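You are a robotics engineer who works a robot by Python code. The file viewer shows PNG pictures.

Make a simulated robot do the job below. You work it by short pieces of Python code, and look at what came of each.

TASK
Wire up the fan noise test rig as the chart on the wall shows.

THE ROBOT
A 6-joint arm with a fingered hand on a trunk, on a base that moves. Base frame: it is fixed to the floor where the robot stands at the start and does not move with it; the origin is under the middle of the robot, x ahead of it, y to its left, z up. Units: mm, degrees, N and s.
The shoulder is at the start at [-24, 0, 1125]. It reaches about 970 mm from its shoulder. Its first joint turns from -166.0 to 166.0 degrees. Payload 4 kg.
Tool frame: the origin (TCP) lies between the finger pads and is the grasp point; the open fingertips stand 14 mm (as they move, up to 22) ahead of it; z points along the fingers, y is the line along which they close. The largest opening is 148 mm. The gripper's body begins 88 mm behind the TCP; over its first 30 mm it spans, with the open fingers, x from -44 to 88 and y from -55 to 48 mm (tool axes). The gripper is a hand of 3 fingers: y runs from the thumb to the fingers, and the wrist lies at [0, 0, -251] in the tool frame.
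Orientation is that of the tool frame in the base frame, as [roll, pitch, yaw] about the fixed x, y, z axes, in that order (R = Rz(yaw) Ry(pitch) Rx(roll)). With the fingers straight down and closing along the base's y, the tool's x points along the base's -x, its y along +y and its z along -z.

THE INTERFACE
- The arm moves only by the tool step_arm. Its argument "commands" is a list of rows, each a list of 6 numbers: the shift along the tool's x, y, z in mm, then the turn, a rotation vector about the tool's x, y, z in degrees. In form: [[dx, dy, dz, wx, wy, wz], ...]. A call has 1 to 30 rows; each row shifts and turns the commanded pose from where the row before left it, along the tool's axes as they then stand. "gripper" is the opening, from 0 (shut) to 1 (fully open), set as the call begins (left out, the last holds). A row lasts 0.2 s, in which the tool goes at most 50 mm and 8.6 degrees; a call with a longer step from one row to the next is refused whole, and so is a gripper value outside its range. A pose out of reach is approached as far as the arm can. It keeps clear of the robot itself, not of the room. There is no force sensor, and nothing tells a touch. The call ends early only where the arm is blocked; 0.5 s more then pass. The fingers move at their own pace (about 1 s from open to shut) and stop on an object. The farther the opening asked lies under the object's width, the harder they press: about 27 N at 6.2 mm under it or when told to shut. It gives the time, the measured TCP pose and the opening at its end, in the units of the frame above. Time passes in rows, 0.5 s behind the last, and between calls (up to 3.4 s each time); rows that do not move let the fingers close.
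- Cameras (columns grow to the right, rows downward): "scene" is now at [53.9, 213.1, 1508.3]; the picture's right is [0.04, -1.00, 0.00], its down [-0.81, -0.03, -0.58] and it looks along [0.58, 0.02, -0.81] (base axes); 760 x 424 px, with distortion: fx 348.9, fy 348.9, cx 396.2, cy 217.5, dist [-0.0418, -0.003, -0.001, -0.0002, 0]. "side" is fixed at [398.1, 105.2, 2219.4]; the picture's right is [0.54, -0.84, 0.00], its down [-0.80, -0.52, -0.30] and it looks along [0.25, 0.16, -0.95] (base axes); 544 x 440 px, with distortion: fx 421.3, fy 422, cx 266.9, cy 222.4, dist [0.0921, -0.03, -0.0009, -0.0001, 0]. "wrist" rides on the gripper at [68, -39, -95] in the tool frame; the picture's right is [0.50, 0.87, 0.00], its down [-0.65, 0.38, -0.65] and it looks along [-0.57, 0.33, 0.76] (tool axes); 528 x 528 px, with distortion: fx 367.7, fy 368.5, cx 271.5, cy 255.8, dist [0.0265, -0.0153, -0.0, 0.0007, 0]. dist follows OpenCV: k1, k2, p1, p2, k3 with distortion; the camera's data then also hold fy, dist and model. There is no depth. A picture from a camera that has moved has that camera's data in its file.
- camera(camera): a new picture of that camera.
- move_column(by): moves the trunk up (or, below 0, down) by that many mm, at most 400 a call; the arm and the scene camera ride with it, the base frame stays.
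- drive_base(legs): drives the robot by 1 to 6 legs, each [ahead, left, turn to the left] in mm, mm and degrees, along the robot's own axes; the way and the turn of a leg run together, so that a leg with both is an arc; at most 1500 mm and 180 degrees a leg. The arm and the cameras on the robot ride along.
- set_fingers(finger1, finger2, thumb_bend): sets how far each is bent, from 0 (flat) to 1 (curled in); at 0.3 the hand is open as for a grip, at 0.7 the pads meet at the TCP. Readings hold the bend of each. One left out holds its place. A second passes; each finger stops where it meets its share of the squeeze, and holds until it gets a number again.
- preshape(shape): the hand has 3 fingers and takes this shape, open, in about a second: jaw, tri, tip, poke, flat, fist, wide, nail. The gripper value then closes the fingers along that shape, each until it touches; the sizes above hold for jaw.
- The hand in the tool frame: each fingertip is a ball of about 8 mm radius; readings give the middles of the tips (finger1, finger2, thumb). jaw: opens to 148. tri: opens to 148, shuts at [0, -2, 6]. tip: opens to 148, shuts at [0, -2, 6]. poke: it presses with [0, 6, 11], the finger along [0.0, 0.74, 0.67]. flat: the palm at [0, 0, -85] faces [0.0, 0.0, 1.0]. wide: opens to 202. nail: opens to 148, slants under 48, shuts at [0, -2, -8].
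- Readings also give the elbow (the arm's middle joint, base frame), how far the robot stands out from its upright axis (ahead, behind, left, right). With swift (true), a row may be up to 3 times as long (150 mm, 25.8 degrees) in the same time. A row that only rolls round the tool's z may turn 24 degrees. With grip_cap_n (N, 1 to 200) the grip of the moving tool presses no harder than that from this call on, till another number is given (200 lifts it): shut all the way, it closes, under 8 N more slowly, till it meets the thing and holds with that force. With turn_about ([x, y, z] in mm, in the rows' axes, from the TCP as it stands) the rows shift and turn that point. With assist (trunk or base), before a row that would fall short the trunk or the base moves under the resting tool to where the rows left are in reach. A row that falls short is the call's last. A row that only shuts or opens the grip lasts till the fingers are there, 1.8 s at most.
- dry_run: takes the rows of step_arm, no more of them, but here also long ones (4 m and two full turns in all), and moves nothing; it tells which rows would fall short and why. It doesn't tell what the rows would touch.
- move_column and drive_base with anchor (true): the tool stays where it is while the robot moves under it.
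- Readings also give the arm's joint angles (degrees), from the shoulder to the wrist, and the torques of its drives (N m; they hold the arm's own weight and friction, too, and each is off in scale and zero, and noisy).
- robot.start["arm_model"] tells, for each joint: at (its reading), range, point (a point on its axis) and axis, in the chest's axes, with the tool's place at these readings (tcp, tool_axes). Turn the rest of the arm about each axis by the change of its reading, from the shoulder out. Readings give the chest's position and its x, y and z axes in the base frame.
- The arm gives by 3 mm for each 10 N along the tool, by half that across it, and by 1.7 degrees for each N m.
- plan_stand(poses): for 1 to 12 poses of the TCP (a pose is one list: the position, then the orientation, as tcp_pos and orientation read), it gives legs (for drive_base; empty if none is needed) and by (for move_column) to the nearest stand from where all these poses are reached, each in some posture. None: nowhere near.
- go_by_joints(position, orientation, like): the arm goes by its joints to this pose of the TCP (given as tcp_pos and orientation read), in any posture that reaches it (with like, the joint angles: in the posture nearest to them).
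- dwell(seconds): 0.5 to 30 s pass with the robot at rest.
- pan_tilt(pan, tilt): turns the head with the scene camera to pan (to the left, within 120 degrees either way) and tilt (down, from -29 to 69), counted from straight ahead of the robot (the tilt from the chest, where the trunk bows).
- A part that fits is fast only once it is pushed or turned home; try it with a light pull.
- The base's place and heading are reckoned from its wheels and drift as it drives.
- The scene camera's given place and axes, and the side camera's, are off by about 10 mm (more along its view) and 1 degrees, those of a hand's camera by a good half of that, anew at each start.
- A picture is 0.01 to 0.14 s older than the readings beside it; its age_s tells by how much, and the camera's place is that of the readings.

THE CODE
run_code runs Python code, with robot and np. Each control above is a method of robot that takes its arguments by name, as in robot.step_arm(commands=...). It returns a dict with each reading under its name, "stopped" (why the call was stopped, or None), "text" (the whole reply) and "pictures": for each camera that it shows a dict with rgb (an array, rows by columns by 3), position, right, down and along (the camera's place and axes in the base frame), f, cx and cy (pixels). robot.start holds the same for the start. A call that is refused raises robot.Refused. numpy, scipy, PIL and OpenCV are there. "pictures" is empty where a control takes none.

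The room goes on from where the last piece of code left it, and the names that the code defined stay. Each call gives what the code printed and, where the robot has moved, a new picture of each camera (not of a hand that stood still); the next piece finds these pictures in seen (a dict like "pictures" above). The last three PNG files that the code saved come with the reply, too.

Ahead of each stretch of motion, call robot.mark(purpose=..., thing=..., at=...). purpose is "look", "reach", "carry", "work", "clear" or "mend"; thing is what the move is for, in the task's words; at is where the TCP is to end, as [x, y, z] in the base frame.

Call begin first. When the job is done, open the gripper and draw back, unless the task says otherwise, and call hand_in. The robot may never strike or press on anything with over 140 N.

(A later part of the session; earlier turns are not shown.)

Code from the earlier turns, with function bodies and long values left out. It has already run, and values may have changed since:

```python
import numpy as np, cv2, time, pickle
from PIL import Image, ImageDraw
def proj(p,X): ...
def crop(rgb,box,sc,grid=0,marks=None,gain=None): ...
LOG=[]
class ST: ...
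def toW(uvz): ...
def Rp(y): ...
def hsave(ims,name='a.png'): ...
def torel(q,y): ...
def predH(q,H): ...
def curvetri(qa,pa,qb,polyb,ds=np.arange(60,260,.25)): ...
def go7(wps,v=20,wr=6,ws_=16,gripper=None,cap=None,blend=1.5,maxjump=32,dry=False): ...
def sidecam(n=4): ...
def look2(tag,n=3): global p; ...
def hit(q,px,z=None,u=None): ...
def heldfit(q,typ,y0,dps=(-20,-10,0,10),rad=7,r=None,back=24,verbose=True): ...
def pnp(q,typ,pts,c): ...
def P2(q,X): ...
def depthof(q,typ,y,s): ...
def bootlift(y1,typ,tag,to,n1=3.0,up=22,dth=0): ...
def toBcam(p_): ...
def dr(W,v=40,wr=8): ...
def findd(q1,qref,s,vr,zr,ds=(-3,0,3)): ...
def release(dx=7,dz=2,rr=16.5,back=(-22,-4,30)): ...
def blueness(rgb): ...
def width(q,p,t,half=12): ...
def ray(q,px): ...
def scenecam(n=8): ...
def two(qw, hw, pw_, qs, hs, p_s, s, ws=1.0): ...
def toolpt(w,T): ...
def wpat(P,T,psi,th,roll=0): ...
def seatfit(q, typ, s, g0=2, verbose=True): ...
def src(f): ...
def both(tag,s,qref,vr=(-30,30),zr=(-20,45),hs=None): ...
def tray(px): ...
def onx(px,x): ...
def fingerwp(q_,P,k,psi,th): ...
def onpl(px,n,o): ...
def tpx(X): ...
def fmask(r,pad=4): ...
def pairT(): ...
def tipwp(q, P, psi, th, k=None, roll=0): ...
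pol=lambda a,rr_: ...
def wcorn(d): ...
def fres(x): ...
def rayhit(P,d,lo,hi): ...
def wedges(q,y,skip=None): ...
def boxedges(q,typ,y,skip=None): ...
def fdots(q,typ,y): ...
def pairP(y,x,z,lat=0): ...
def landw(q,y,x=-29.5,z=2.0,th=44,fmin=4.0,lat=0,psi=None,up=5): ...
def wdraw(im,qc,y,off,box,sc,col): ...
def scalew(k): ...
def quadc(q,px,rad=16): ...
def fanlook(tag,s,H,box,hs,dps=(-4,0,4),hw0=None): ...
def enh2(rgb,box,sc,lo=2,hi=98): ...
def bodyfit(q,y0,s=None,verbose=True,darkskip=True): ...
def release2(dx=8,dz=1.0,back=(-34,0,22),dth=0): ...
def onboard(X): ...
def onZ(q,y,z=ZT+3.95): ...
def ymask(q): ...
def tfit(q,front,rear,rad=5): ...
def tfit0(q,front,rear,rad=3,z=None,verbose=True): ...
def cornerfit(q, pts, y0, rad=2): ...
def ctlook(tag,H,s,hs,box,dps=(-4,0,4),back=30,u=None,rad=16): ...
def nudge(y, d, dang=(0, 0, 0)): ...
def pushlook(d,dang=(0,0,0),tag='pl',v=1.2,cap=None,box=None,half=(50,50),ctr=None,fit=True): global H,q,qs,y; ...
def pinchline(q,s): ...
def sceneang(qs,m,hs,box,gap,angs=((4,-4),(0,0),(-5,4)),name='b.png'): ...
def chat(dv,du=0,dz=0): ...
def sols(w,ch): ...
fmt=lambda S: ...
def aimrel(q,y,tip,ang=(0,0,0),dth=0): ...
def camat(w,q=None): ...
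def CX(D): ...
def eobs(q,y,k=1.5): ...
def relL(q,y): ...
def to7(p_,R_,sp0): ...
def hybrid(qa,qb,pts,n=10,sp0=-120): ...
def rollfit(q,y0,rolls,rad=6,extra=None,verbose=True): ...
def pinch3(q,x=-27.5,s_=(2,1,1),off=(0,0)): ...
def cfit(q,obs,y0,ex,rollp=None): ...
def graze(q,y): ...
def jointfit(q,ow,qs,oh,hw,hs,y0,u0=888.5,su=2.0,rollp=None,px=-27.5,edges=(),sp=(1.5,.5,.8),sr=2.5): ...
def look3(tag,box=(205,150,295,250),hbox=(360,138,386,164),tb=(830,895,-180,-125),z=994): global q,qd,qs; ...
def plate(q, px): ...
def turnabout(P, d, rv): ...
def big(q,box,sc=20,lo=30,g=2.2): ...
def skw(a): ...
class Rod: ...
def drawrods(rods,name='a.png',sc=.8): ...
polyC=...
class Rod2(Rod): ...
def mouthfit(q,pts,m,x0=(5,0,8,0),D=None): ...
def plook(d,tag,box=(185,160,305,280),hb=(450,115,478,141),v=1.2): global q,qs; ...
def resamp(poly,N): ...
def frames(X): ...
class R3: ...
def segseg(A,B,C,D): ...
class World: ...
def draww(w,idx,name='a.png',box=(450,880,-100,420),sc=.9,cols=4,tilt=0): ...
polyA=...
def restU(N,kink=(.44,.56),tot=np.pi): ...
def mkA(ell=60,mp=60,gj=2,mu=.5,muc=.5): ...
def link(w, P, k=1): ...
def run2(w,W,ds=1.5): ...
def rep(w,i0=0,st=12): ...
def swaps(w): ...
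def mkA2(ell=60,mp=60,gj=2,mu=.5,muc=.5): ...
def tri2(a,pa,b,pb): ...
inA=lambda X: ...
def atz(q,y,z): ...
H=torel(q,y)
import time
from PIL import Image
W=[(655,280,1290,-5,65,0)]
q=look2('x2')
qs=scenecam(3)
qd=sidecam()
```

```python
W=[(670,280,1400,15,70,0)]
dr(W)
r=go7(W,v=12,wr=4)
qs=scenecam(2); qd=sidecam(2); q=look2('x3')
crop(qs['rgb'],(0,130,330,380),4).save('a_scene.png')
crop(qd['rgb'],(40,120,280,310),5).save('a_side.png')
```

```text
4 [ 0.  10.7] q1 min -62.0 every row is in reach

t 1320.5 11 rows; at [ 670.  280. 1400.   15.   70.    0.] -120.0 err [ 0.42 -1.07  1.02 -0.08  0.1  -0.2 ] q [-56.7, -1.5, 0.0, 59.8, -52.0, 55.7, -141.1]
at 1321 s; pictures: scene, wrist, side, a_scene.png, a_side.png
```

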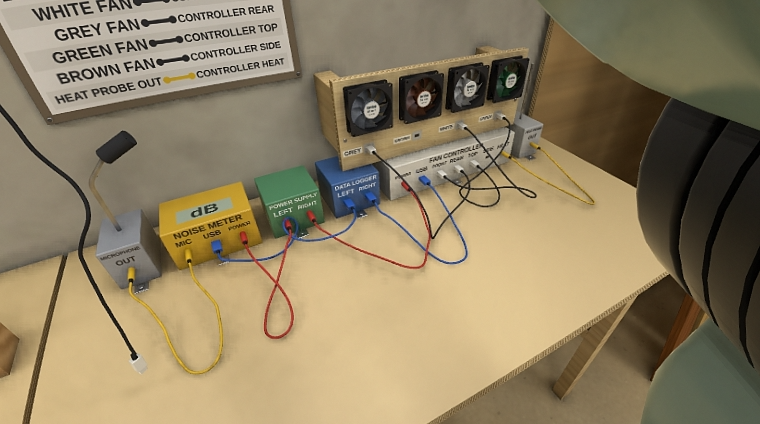

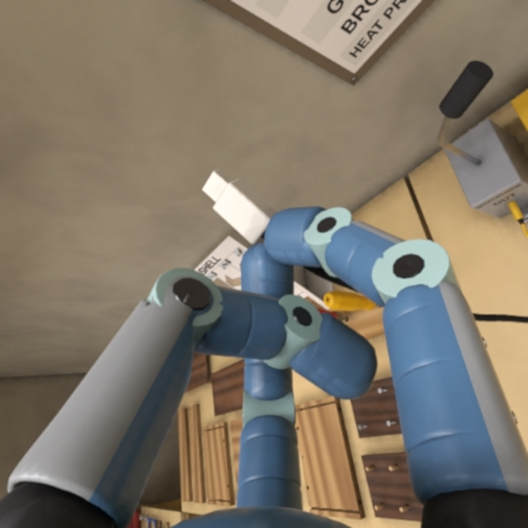

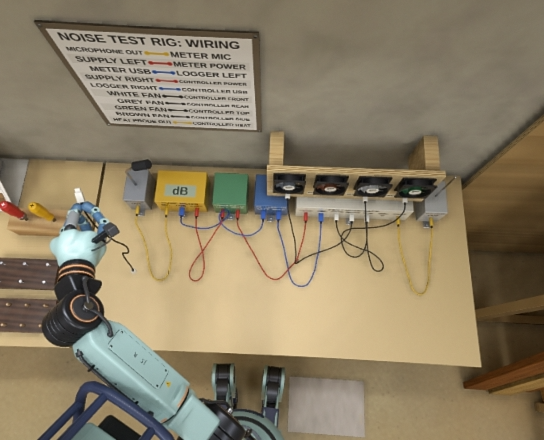

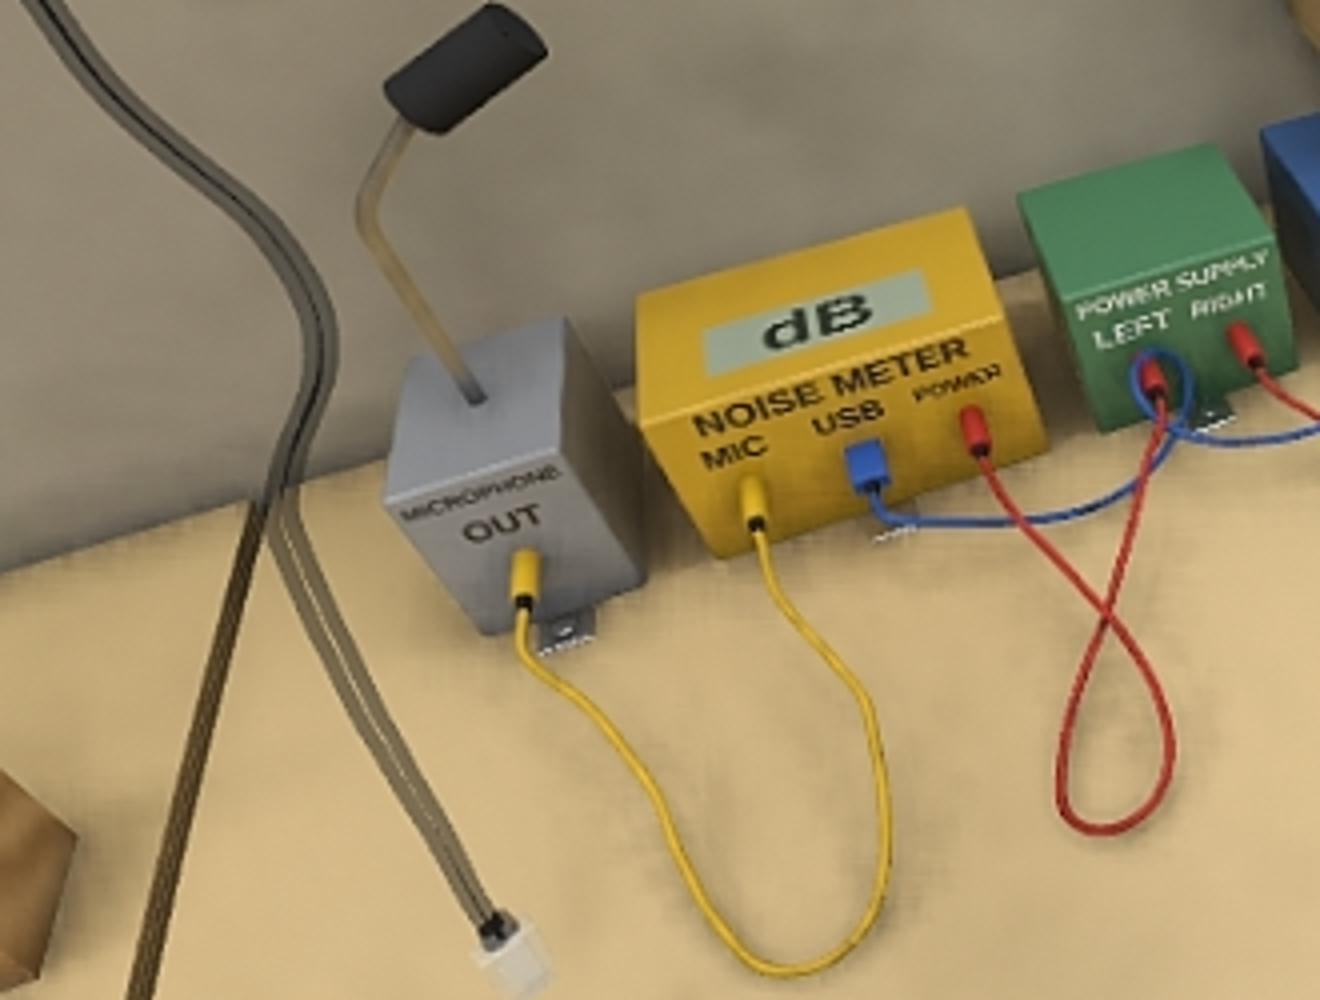

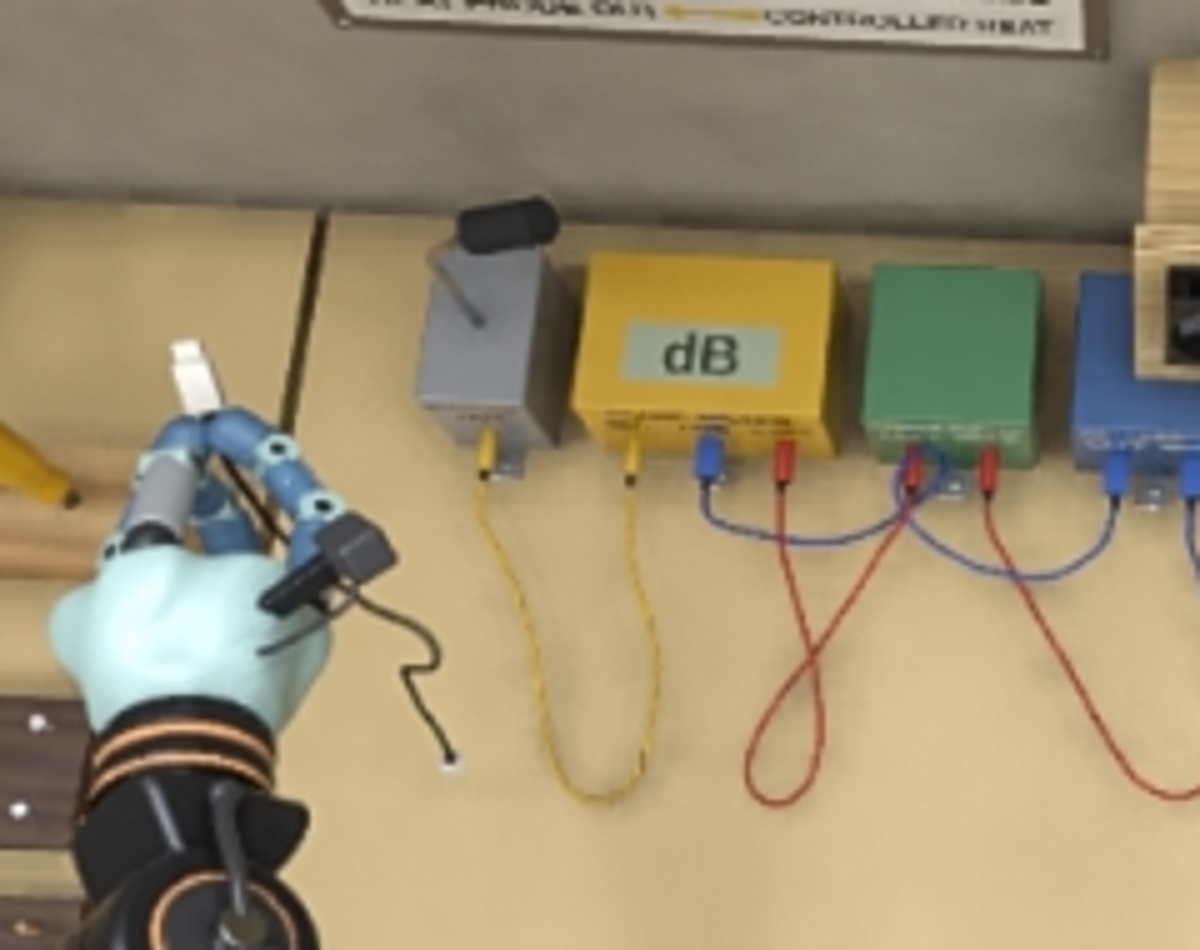

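```python
qs=scenecam(3); qd=sidecam(3); q=look2('x4')
crop(qs['rgb'],(0,60,330,424),3).save('a_scene.png')
crop(qd['rgb'],(40,120,280,310),5).save('a_side.png')
import inspect
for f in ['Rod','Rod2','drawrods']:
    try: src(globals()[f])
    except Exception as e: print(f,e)
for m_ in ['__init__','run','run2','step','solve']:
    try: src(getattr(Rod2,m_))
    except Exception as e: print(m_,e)
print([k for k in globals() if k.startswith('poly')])
```

```text
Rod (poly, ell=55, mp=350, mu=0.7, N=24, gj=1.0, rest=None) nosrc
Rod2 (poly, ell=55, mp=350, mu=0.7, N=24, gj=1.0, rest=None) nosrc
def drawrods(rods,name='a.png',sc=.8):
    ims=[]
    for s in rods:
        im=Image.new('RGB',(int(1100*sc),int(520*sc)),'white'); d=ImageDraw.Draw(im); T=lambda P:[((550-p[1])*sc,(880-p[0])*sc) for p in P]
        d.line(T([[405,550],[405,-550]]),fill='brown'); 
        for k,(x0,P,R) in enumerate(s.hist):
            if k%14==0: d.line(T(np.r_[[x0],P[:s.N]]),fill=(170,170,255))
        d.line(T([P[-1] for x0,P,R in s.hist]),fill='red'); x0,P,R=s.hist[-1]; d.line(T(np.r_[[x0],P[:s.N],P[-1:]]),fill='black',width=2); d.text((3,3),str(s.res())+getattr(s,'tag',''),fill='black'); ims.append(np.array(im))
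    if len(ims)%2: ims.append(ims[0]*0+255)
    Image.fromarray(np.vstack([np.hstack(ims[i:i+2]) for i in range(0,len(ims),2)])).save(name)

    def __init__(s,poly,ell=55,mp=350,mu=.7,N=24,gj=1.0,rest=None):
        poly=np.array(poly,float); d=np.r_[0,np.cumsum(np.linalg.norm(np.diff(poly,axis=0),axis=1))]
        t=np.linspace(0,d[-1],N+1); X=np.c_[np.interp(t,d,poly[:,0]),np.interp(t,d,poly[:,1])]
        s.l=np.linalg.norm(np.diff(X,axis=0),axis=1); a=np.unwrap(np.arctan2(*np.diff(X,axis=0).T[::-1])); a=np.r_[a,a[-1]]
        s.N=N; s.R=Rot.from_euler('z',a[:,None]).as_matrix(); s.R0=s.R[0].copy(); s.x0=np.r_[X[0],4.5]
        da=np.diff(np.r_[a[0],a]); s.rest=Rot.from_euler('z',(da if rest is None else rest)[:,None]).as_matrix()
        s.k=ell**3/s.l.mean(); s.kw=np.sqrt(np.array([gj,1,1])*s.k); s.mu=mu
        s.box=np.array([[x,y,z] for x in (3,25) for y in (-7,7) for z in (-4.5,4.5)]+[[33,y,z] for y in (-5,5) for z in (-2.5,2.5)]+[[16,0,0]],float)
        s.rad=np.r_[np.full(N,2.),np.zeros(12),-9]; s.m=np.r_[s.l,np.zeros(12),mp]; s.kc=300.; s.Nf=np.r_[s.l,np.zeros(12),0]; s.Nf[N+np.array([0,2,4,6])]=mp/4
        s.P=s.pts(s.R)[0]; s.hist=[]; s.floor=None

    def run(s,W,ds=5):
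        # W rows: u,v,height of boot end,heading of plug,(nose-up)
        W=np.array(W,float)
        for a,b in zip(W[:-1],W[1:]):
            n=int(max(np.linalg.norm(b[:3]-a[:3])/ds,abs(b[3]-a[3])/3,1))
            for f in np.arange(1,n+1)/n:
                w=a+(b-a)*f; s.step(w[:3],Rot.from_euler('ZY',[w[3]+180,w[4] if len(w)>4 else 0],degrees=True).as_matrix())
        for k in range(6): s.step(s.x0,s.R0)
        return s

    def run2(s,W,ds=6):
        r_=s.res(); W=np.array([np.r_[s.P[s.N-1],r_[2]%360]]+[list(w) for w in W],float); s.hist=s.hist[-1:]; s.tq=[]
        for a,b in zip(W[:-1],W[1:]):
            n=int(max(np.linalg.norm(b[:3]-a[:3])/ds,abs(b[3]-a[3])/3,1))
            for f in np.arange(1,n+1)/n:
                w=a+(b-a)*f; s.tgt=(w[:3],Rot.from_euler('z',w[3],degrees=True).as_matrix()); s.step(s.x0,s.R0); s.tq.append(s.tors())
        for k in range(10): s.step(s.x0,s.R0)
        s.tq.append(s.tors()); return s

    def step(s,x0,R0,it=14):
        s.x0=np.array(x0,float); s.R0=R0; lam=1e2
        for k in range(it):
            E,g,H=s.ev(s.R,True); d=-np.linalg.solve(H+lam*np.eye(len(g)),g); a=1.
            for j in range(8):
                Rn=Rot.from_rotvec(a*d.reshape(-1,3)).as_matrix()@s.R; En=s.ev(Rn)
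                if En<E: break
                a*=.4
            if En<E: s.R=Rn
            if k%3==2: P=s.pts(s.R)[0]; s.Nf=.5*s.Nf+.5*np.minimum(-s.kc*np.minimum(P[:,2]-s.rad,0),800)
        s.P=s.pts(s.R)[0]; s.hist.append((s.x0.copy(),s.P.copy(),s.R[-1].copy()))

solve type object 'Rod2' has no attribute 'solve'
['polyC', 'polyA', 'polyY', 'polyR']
at 1324 s; pictures: a_scene.png, a_side.png
```

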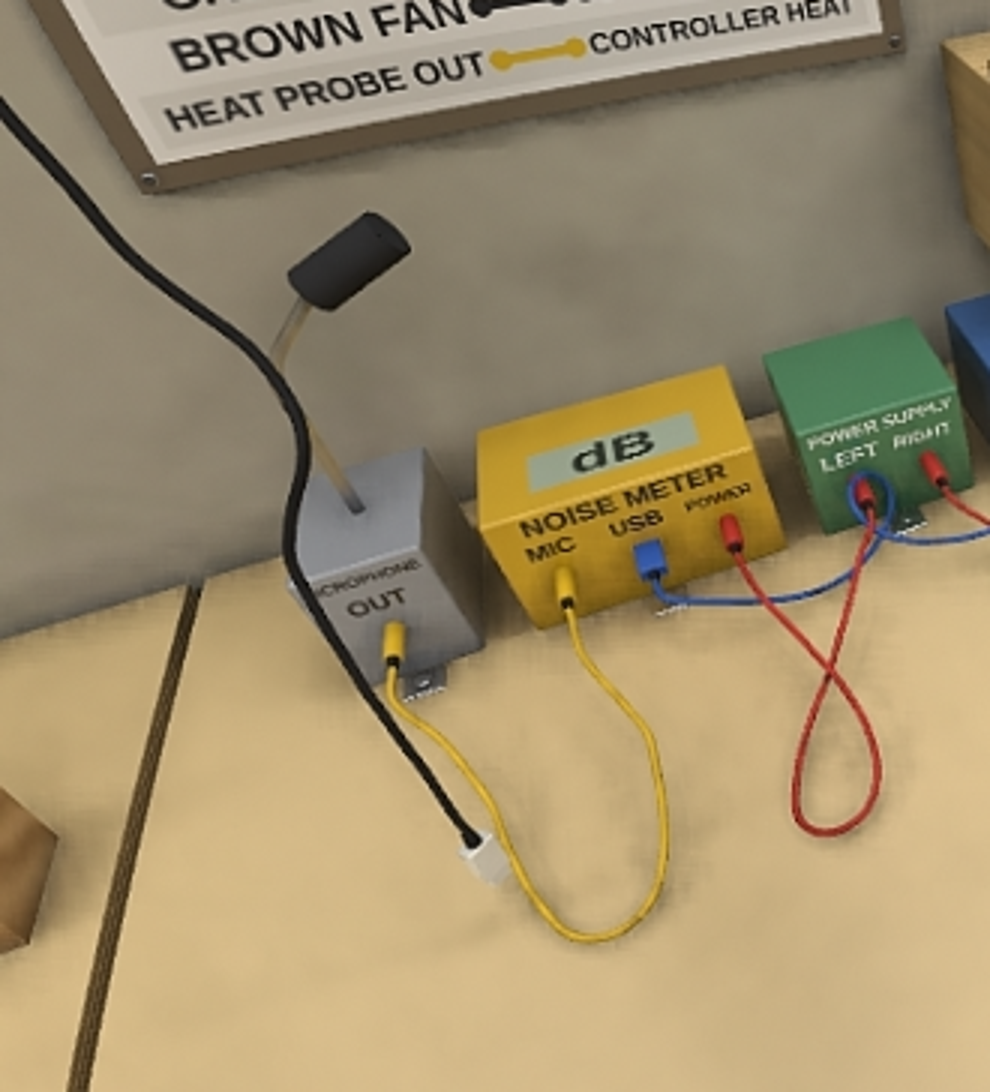

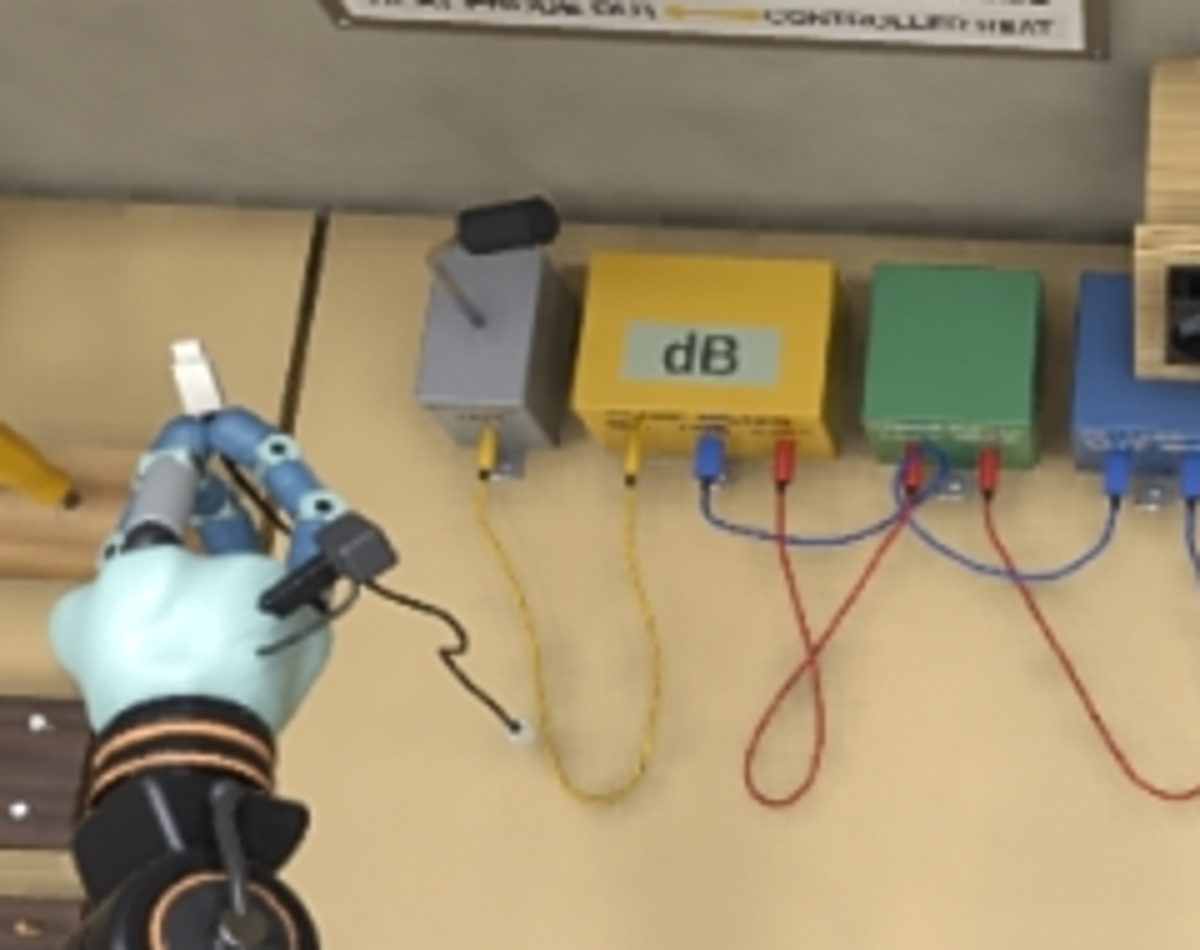

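```python
print(np.round(polyA).tolist()); print(np.round(polyC).tolist())
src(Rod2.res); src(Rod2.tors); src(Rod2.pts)
L=lambda P:np.linalg.norm(np.diff(np.array(P,float),axis=0),axis=1).sum()
print(L(polyA),L(polyC))
qsb=toBcam(qs)
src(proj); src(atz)
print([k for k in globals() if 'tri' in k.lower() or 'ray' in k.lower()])
yy=predH(q,H); print(yy)
y=heldfit(q,'w',yy,dps=(-6,0,6),rad=7,back=29); print(y)
```

```text
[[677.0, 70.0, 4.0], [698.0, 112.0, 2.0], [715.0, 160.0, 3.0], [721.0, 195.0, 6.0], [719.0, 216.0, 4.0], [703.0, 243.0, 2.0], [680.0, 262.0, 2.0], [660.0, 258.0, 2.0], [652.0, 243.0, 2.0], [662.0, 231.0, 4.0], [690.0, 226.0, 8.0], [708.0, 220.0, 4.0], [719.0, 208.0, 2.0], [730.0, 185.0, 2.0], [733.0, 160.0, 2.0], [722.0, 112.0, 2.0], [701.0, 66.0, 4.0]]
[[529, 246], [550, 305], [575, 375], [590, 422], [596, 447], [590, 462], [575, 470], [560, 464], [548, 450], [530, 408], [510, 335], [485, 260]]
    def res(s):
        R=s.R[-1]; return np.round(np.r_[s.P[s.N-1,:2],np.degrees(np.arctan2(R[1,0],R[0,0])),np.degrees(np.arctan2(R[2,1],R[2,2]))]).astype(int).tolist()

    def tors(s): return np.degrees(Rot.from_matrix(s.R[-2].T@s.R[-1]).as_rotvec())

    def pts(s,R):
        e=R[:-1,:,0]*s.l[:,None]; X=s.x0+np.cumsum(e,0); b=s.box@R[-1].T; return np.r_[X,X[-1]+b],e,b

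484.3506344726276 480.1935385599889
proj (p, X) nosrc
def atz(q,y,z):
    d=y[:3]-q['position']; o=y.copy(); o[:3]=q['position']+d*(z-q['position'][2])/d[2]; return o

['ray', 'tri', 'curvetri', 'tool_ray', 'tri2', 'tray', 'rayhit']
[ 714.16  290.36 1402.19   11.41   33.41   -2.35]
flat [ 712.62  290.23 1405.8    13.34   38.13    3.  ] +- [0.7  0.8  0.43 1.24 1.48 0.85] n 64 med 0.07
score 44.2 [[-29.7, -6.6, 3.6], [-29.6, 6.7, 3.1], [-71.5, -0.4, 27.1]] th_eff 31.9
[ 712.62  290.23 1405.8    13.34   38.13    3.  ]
at 1324 s; pictures: none, as the robot has not moved
```

```python
H=torel(q,y)
def w2rod(w,the=32):
    u,v,z,ps,th=w[:5]; a,b=19.5,12.6; c,s_=np.cos(np.radians(th)),np.sin(np.radians(th))
    f=a*c+b*s_; dz=-a*s_+b*c
    return [u+f*np.cos(np.radians(ps)),v+f*np.sin(np.radians(ps)),z+dz-856.6,ps-1.7,th-the]
import copy
def hang(ell=60,mp=60,mu=.5,gj=2):
    s=Rod2(polyC,ell,mp,mu=mu,gj=gj); h0=np.degrees(np.arctan2(s.R0[1,0],s.R0[0,0]))-180
    e=w2rod(ST.w); d=np.array([e[0]-529,e[1]-246])
    s.run([[529,246,4.5,h0,0],[540,270,200,h0,10],[560,300,420,h0,30],[560,300,600,h0+60,38],[e[0],e[1],600,e[3],38],e],ds=10)
    for k in range(30): s.step(s.x0,s.R0)
    s.hist=s.hist[-1:]; return s
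t0=time.time(); s0=hang(); print(time.time()-t0)
print(np.round(s0.P[:24:2]).tolist(),np.round(s0.P[-1]),np.round(s0.R[-1],2))
def ovl(qc,P,box,sc):
    im=crop(qc['rgb'],box,sc); d=ImageDraw.Draw(im); uv=(proj(qc,P+[0,0,856.6])-np.array(box[:2])+.5)*sc
    d.line([tuple(a) for a in uv],fill=(255,0,0)); return im
PP=np.r_[[s0.x0],s0.P[:24],s0.P[-1:]]
hsave([ovl(qsb,PP,(0,60,250,424),2.6),ovl(qd,PP,(40,150,200,310),5.9)],'a.png')
```

```text
5.517557859420776
[[681.0, 283.0, 511.0], [677.0, 282.0, 471.0], [677.0, 282.0, 431.0], [676.0, 283.0, 391.0], [676.0, 287.0, 351.0], [673.0, 299.0, 314.0], [673.0, 297.0, 277.0], [676.0, 284.0, 239.0], [677.0, 279.0, 200.0], [678.0, 276.0, 160.0], [678.0, 275.0, 120.0], [678.0, 275.0, 80.0]] [678. 275.  44.] [[-0.    0.23 -0.97]
 [ 0.   -0.97 -0.23]
 [-1.   -0.    0.  ]]
at 1324 s; pictures: a.png
```

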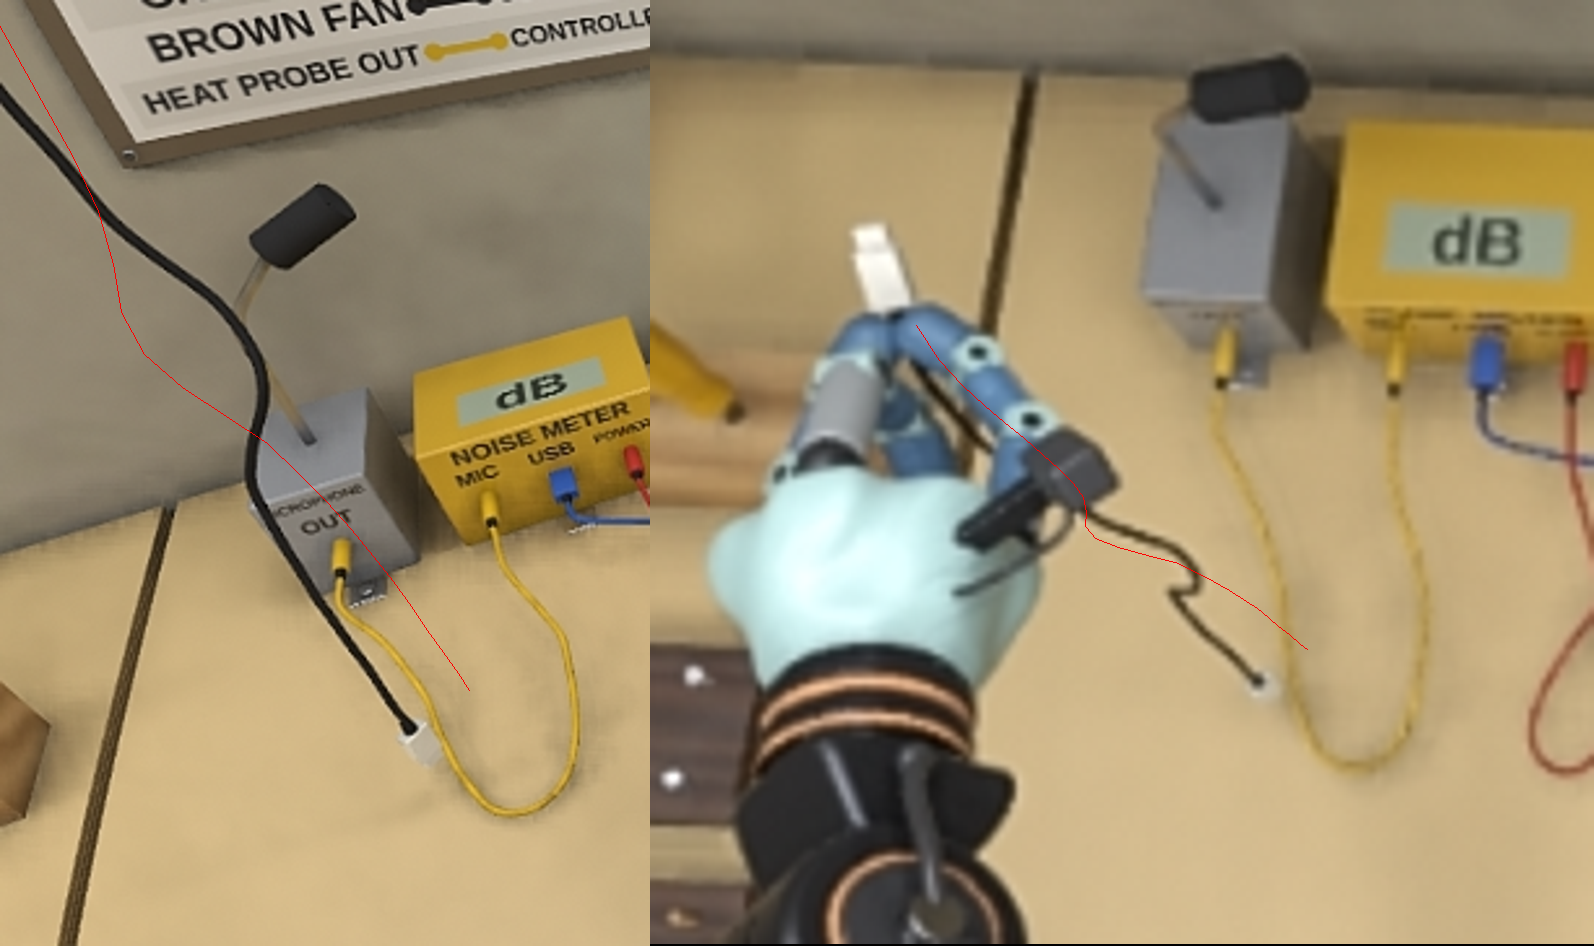

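```python
qs=scenecam(3); qd=sidecam(4); qsb=toBcam(qs)
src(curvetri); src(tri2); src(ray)
hsave([crop(qs['rgb'],(0,60,200,380),3.2,grid=20),crop(qd['rgb'],(90,215,160,280),15.7,grid=10)],'a.png')
```

```text
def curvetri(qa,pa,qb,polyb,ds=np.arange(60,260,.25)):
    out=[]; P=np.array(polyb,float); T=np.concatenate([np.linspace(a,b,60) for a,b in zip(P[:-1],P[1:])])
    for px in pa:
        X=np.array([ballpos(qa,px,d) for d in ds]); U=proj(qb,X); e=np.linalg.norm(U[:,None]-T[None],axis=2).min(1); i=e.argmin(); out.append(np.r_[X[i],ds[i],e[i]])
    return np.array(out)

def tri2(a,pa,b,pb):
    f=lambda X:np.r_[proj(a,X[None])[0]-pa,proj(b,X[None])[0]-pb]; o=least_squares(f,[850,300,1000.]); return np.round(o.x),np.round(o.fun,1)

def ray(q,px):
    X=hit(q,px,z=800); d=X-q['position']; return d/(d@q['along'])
at 1324 s; pictures: a.png
```

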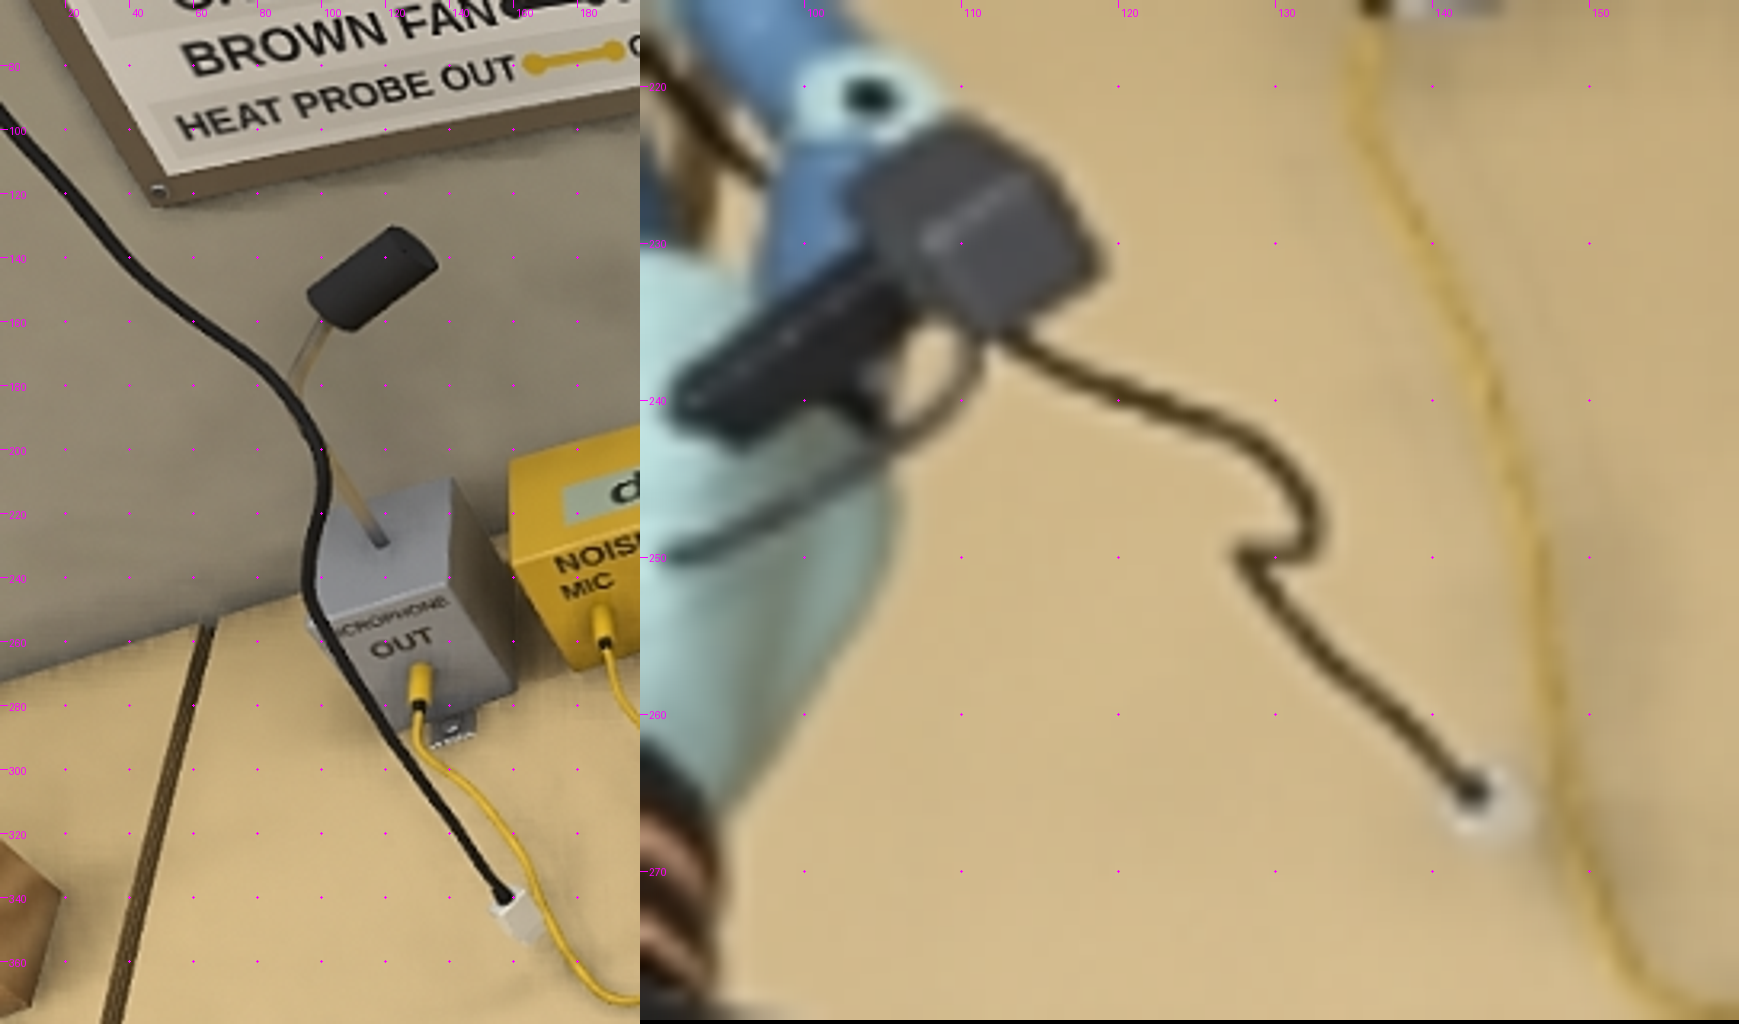

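```python
pa=[(0,93),(20,118),(40,143),(60,159),(80,173),(93,188),(100,205),(99.5,222),(96,237),(97,250),(106,268),(122,292),(140,316),(156,338)]
pb=[(91,218),(97,225.5),(105,231),(112.5,236),(118,238.7),(124,240.8),(128,242.3),(131,245),(132.3,248),(131.8,250),(129.5,250),(127.7,249.8),(130,253),(134,257),(138,260.3),(142.3,264.8)]
X=curvetri(qsb,pa,qd,pb,ds=np.arange(250,900,1.))
np.set_printoptions(suppress=True,linewidth=200)
print(np.round(X,1))
print(tri2(qsb,np.array([156.5,339]),qd,np.array([142.5,265])))
print(qsb['position'],qd['position'])
```

```text
Traceback (most recent call last):
  File "code347", line 5, in curvetri
    X=np.array([ballpos(qa,px,d) for d in ds]); U=proj(qb,X); e=np.linalg.norm(U[:,None]-T[None],axis=2).min(1); i=e.argmin(); out.append(np.r_[X[i],ds[i],e[i]])
                ~~~~~~~^^^^^^^^^
  File "code232", line 3, in ballpos
    d=ray(q,[px])[0]; return q['position']+d*dep/(d@q['along'])
      ~~~^^^^^^^^
  File "code562", line 15, in ray
    X=hit(q,px,z=800); d=X-q['position']; return d/(d@q['along'])
  File "code428", line 2, in hit
    K=np.array([[q.get('f',367.7),0,q['cx']],[0,q.get('fy',q.get('f')),q['cy']],[0,0,1.]]); n=cv2.undistortPoints(np.array([[px]],float),K,np.array(q['dist'],float))[0,0]
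                                                                                              ~~~~~~~~~~~~~~~~~~~^^^^^^^^^^^^^^^^^^^^^^^^^^^^^^^^^^^^^^^^^^^^^^^^^^^^
cv2.error: OpenCV(4.12.0) /io/opencv/modules/core/src/matrix_transform.cpp:181: error: (-215:Assertion failed) _src.dims() <= 2 && esz <= 32 in function 'transpose'
at 1324 s; pictures: none, as the robot has not moved
```

```python
def curvetri2(qa,pa,qb,polyb,zs=np.arange(870,1400,1.)):
    out=[]; P=np.array(polyb,float); T=np.concatenate([np.linspace(a,b,60) for a,b in zip(P[:-1],P[1:])])
    for px in pa:
        d=hit(qa,px,z=800)-qa['position']; X=qa['position']+d[None]*((zs-qa['position'][2])/d[2])[:,None]
        U=proj(qb,X); e=np.linalg.norm(U[:,None]-T[None],axis=2).min(1); i=e.argmin(); out.append(np.r_[X[i],e[i]])
    return np.array(out)
X=curvetri2(qsb,pa,qd,pb)
np.set_printoptions(suppress=True,linewidth=200)
print(np.round(X,1))
print(tri2(qsb,np.array([156.5,339]),qd,np.array([142.5,265])))
print(qsb['position'],qd['position'])
```

```text
[[ 667.6  288.3 1256.     0.5]
 [ 667.4  285.6 1233.     0.2]
 [ 667.4  283.1 1208.     0.2]
 [ 667.8  276.6 1189.     0.2]
 [ 667.   268.3 1171.     0. ]
 [ 643.1  258.  1164.     0.1]
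 [ 651.6  263.9 1140.     0. ]
 [ 653.9  273.9 1120.     0.1]
 [ 689.5  298.6 1081.     0.1]
 [ 695.9  308.6 1059.     0.1]
 [ 702.9  315.8 1024.     0.1]
 [ 708.   320.5  973.     0. ]
 [ 669.2  305.4  956.     0.1]
 [ 667.6  306.7  905.     0.1]]
(array([658., 302., 913.]), array([ 0.8, -0.2, -2.2, -0.1]))
[ 271.04  137.69 1348.5 ] [ 396.9  -103.96 2224.12]
at 1324 s; pictures: none, as the robot has not moved
```

```python
print(LOG[-1].keys())
print([(i,l['tag']) for i,l in enumerate(LOG)][430:])
```

```text
dict_keys(['tag', 'r', 'pics', 'w', 'cmd', 'stand'])
[(430, 'v4'), (431, 'v5'), (432, 'v6'), (433, 'v7'), (434, 'v8'), (435, 'ch_a'), (436, 'ch_b'), (437, 'ch_c'), (438, 'ch_d'), (439, 'ch_e'), (440, 'ch_f'), (441, 'ch_g'), (442, 'ch_h'), (443, 'ch_i'), (444, 'ch_j'), (445, 'ch_k'), (446, 'ch_l'), (447, 'yp_a'), (448, 'yp_b'), (449, 'yp_c'), (450, 'yp_d'), (451, 'yp_e'), (452, 'yp_f'), (453, 'pr_a'), (454, 'pr_b'), (455, 'pr_c'), (456, 'pr_d'), (457, 'pr_e'), (458, 'pr_f'), (459, 'th_a'), (460, 'th_b'), (461, 'th_c'), (462, 'th_d'), (463, 'th_e'), (464, 'd_a'), (465, 'd_b'), (466, 'lw'), (467, 'lw2'), (468, 'd_c'), (469, 'd_d'), (470, 'd_e'), (471, 'd_f'), (472, 'd_g'), (473, 'd_h'), (474, 'd_i'), (475, 'd_j'), (476, 'd_k'), (477, 'd_l'), (478, 'd_m'), (479, 'd_n'), (480, 'd_o'), (481, 'e_a'), (482, 'e_b'), (483, 'e_c'), (484, 'e_d'), (485, 'e_e'), (486, 'e_f'), (487, 'e_g'), (488, 'e_h'), (489, 'e_i'), (490, 'e_j'), (491, 'e_k'), (492, 'e_k'), (493, 'e_l'), (494, 'e_m'), (495, 'e_n'), (496, 'e_o'), (497, 'e_p'), (498, 'e_q'), (499, 'e_r'), (500, 'e_s'), (501, 'e_t'), (502, 'e_u'), (503, 'e_v'), (504, 'pl'), (505, 'pl'), (506, 'pl'), (507, 'pl'), (508, 'pl'), (509, 'pl'), (510, 'e_w'), (511, 'b_a'), (512, 'b_b'), (513, 'lw'), (514, 'lw2'), (515, 'b_c'), (516, 'b_d'),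 (517, 'b_e'), (518, 'b_f'), (519, 'b_g'), (520, 'pl'), (521, 'pl'), (522, 'pl'), (523, 'pl'), (524, 'pl'), (525, 'b_h'), (526, 'b_i'), (527, 'b_j'), (528, 'b_k'), (529, 'b_l'), (530, 'b_m'), (531, 'b_n'), (532, 'b_o'), (533, 'b_p'), (534, 'b_q'), (535, 'b_q2'), (536, 'b_r'), (537, 'b_s'), (538, 'b_t'), (539, 'b_u'), (540, 'b_v'), (541, 'b_v2'), (542, 'b_w0'), (543, 'b_w'), (544, 'b_x'), (545, 'b_y'), (546, 'b_z'), (547, 'b_z2'), (548, 'g'), (549, 'g'), (550, 'c2'), (551, 'lw'), (552, 'lw2'), (553, 'c2h'), (554, 'c2s'), (555, 'cf9'), (556, 'cf2'), (557, 'cfp1'), (558, 'cfp2'), (559, 'cfp3'), (560, 'cfp4'), (561, 'cfr'), (562, 'c1'), (563, 'lw'), (564, 'lw2'), (565, 'c1h'), (566, 'c1s'), (567, 'wf9'), (568, 'wf2'), (569, 'wfp1'), (570, 'wfp2'), (571, 'wfp3'), (572, 'wfp3b'), (573, 'wfp4'), (574, 'wfp4b'), (575, 'wfu'), (576, 'wfo'), (577, 'wfo2'), (578, 'wfc'), (579, 'wfq1'), (580, 'wfq2'), (581, 'wfq3'), (582, 'wfq4'), (583, 'wfr'), (584, 'a2'), (585, 'a2l'), (586, 'a2l2'), (587, 'a2l3'), (588, 'a2h'), (589, 'a2s'), (590, 'a2o'), (591, 'a1l'), (592, 'a1l2'), (593, 'a1h'), (594, 'a1s'), (595, 'a1o'), (596, 'a3l'), (597, 'lw'), (598, 'lw2'), (599, 'a3h'), (600, 'ex1'), (601, 'x1'), (602, 'x2'), (603, 'x3'), (604, 'x4')]
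at 1324 s; pictures: none, as the robot has not moved
```

```python
def lp(i):
    p_=LOG[i]['pics']['wrist']; return p_['rgb'] if 'rgb' in p_ else None
idx=[468,485,515,553,565,588,593,599,602,604]
ims=[np.array(crop(lp(i),(180,150,300,270),2.9)) for i in idx]
Image.fromarray(np.vstack([np.hstack(ims[:5]),np.hstack(ims[5:])])).save('a.png')
ims=[np.array(crop(lp(i),(130,100,330,300),2.6)) for i in [555,567,554]]
Image.fromarray(np.hstack(ims)).save('b.png')
```

```text
at 1324 s; pictures: a.png, b.png
```

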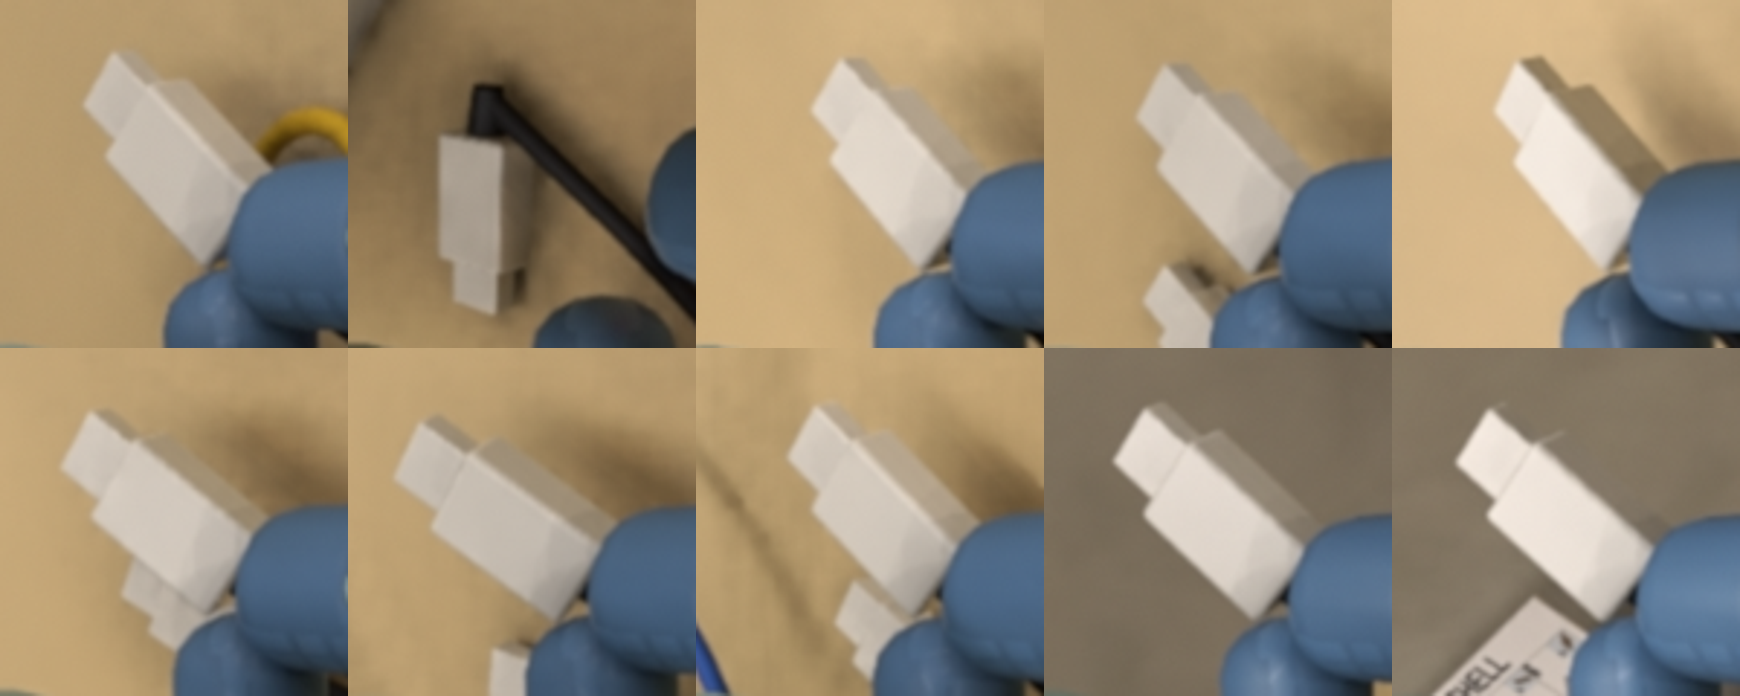

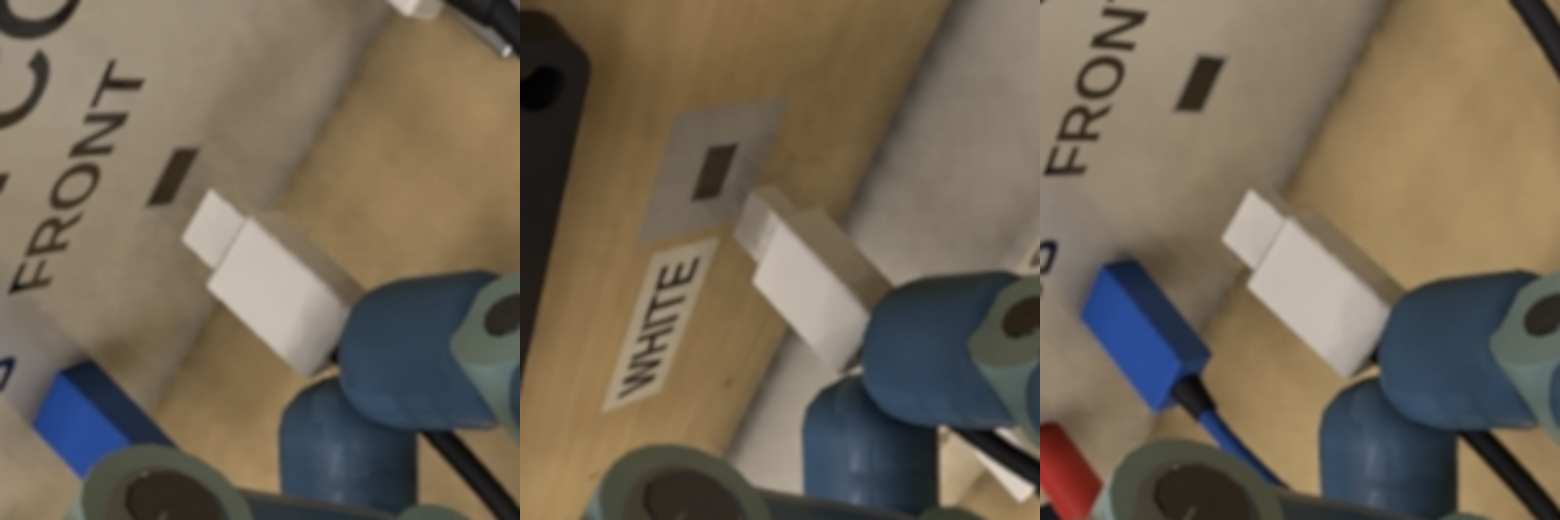

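```python
polyM=np.array(polyC,float); polyM[:,1]=492-polyM[:,1]
def hang(ell=60,mp=60,mu=.5,gj=2,poly=polyM):
    s=Rod2(poly,ell,mp,mu=mu,gj=gj); h0=np.degrees(np.arctan2(s.R0[1,0],s.R0[0,0]))+180; h0=(h0+180)%360-180
    e=w2rod(ST.w)
    s.run([[529,246,4.5,h0,0],[540,220,200,h0,10],[560,200,420,h0,30],[560,200,600,h0-30,38],[e[0]-14,e[1]+10,600,e[3],38],np.array(e)+[-14,10,0,0,0]],ds=10)
    for k in range(40): s.step(s.x0,s.R0)
    s.hist=s.hist[-1:]; return s
HS={}
ims=[]
for ell,mp,gj in [(60,60,2),(60,60,.7),(70,60,.7),(70,30,1.2)]:
    s=hang(ell,mp,.5,gj); HS[ell,mp,gj]=s
    PP=np.r_[[s.x0],s.P[:24],s.P[-1:]]; ims.append(ovl(qsb,PP,(0,60,200,424),2.1)); print(np.round(s.P[4:24:2]).astype(int).tolist(),np.round(s.P[-1]),np.round(s.R[-1][:,2],2))
hsave(ims,'a.png')
```

```text
[[663, 292, 431], [663, 291, 391], [664, 287, 351], [667, 276, 314], [666, 277, 277], [663, 290, 239], [662, 296, 200], [661, 299, 160], [661, 300, 120], [661, 300, 80]] [661. 300.  44.] [-0.97 -0.23  0.  ]
[[663, 292, 431], [663, 291, 391], [664, 287, 351], [666, 276, 314], [666, 277, 277], [663, 290, 239], [662, 296, 200], [661, 299, 160], [661, 300, 120], [661, 300, 80]] [661. 300.  44.] [-0.97 -0.23  0.  ]
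[[659, 291, 432], [659, 289, 392], [660, 283, 352], [664, 268, 316], [663, 270, 279], [659, 287, 243], [657, 295, 204], [656, 300, 165], [656, 303, 125], [655, 303, 85]] [655. 303.  49.] [-0.97 -0.22  0.  ]
[[658, 290, 432], [658, 288, 392], [660, 282, 352], [663, 267, 317], [663, 269, 280], [659, 286, 245], [656, 296, 206], [655, 302, 166], [654, 305, 126], [654, 306, 86]] [654. 307.  50.] [-0.97 -0.23  0.  ]
at 1324 s; pictures: a.png
```

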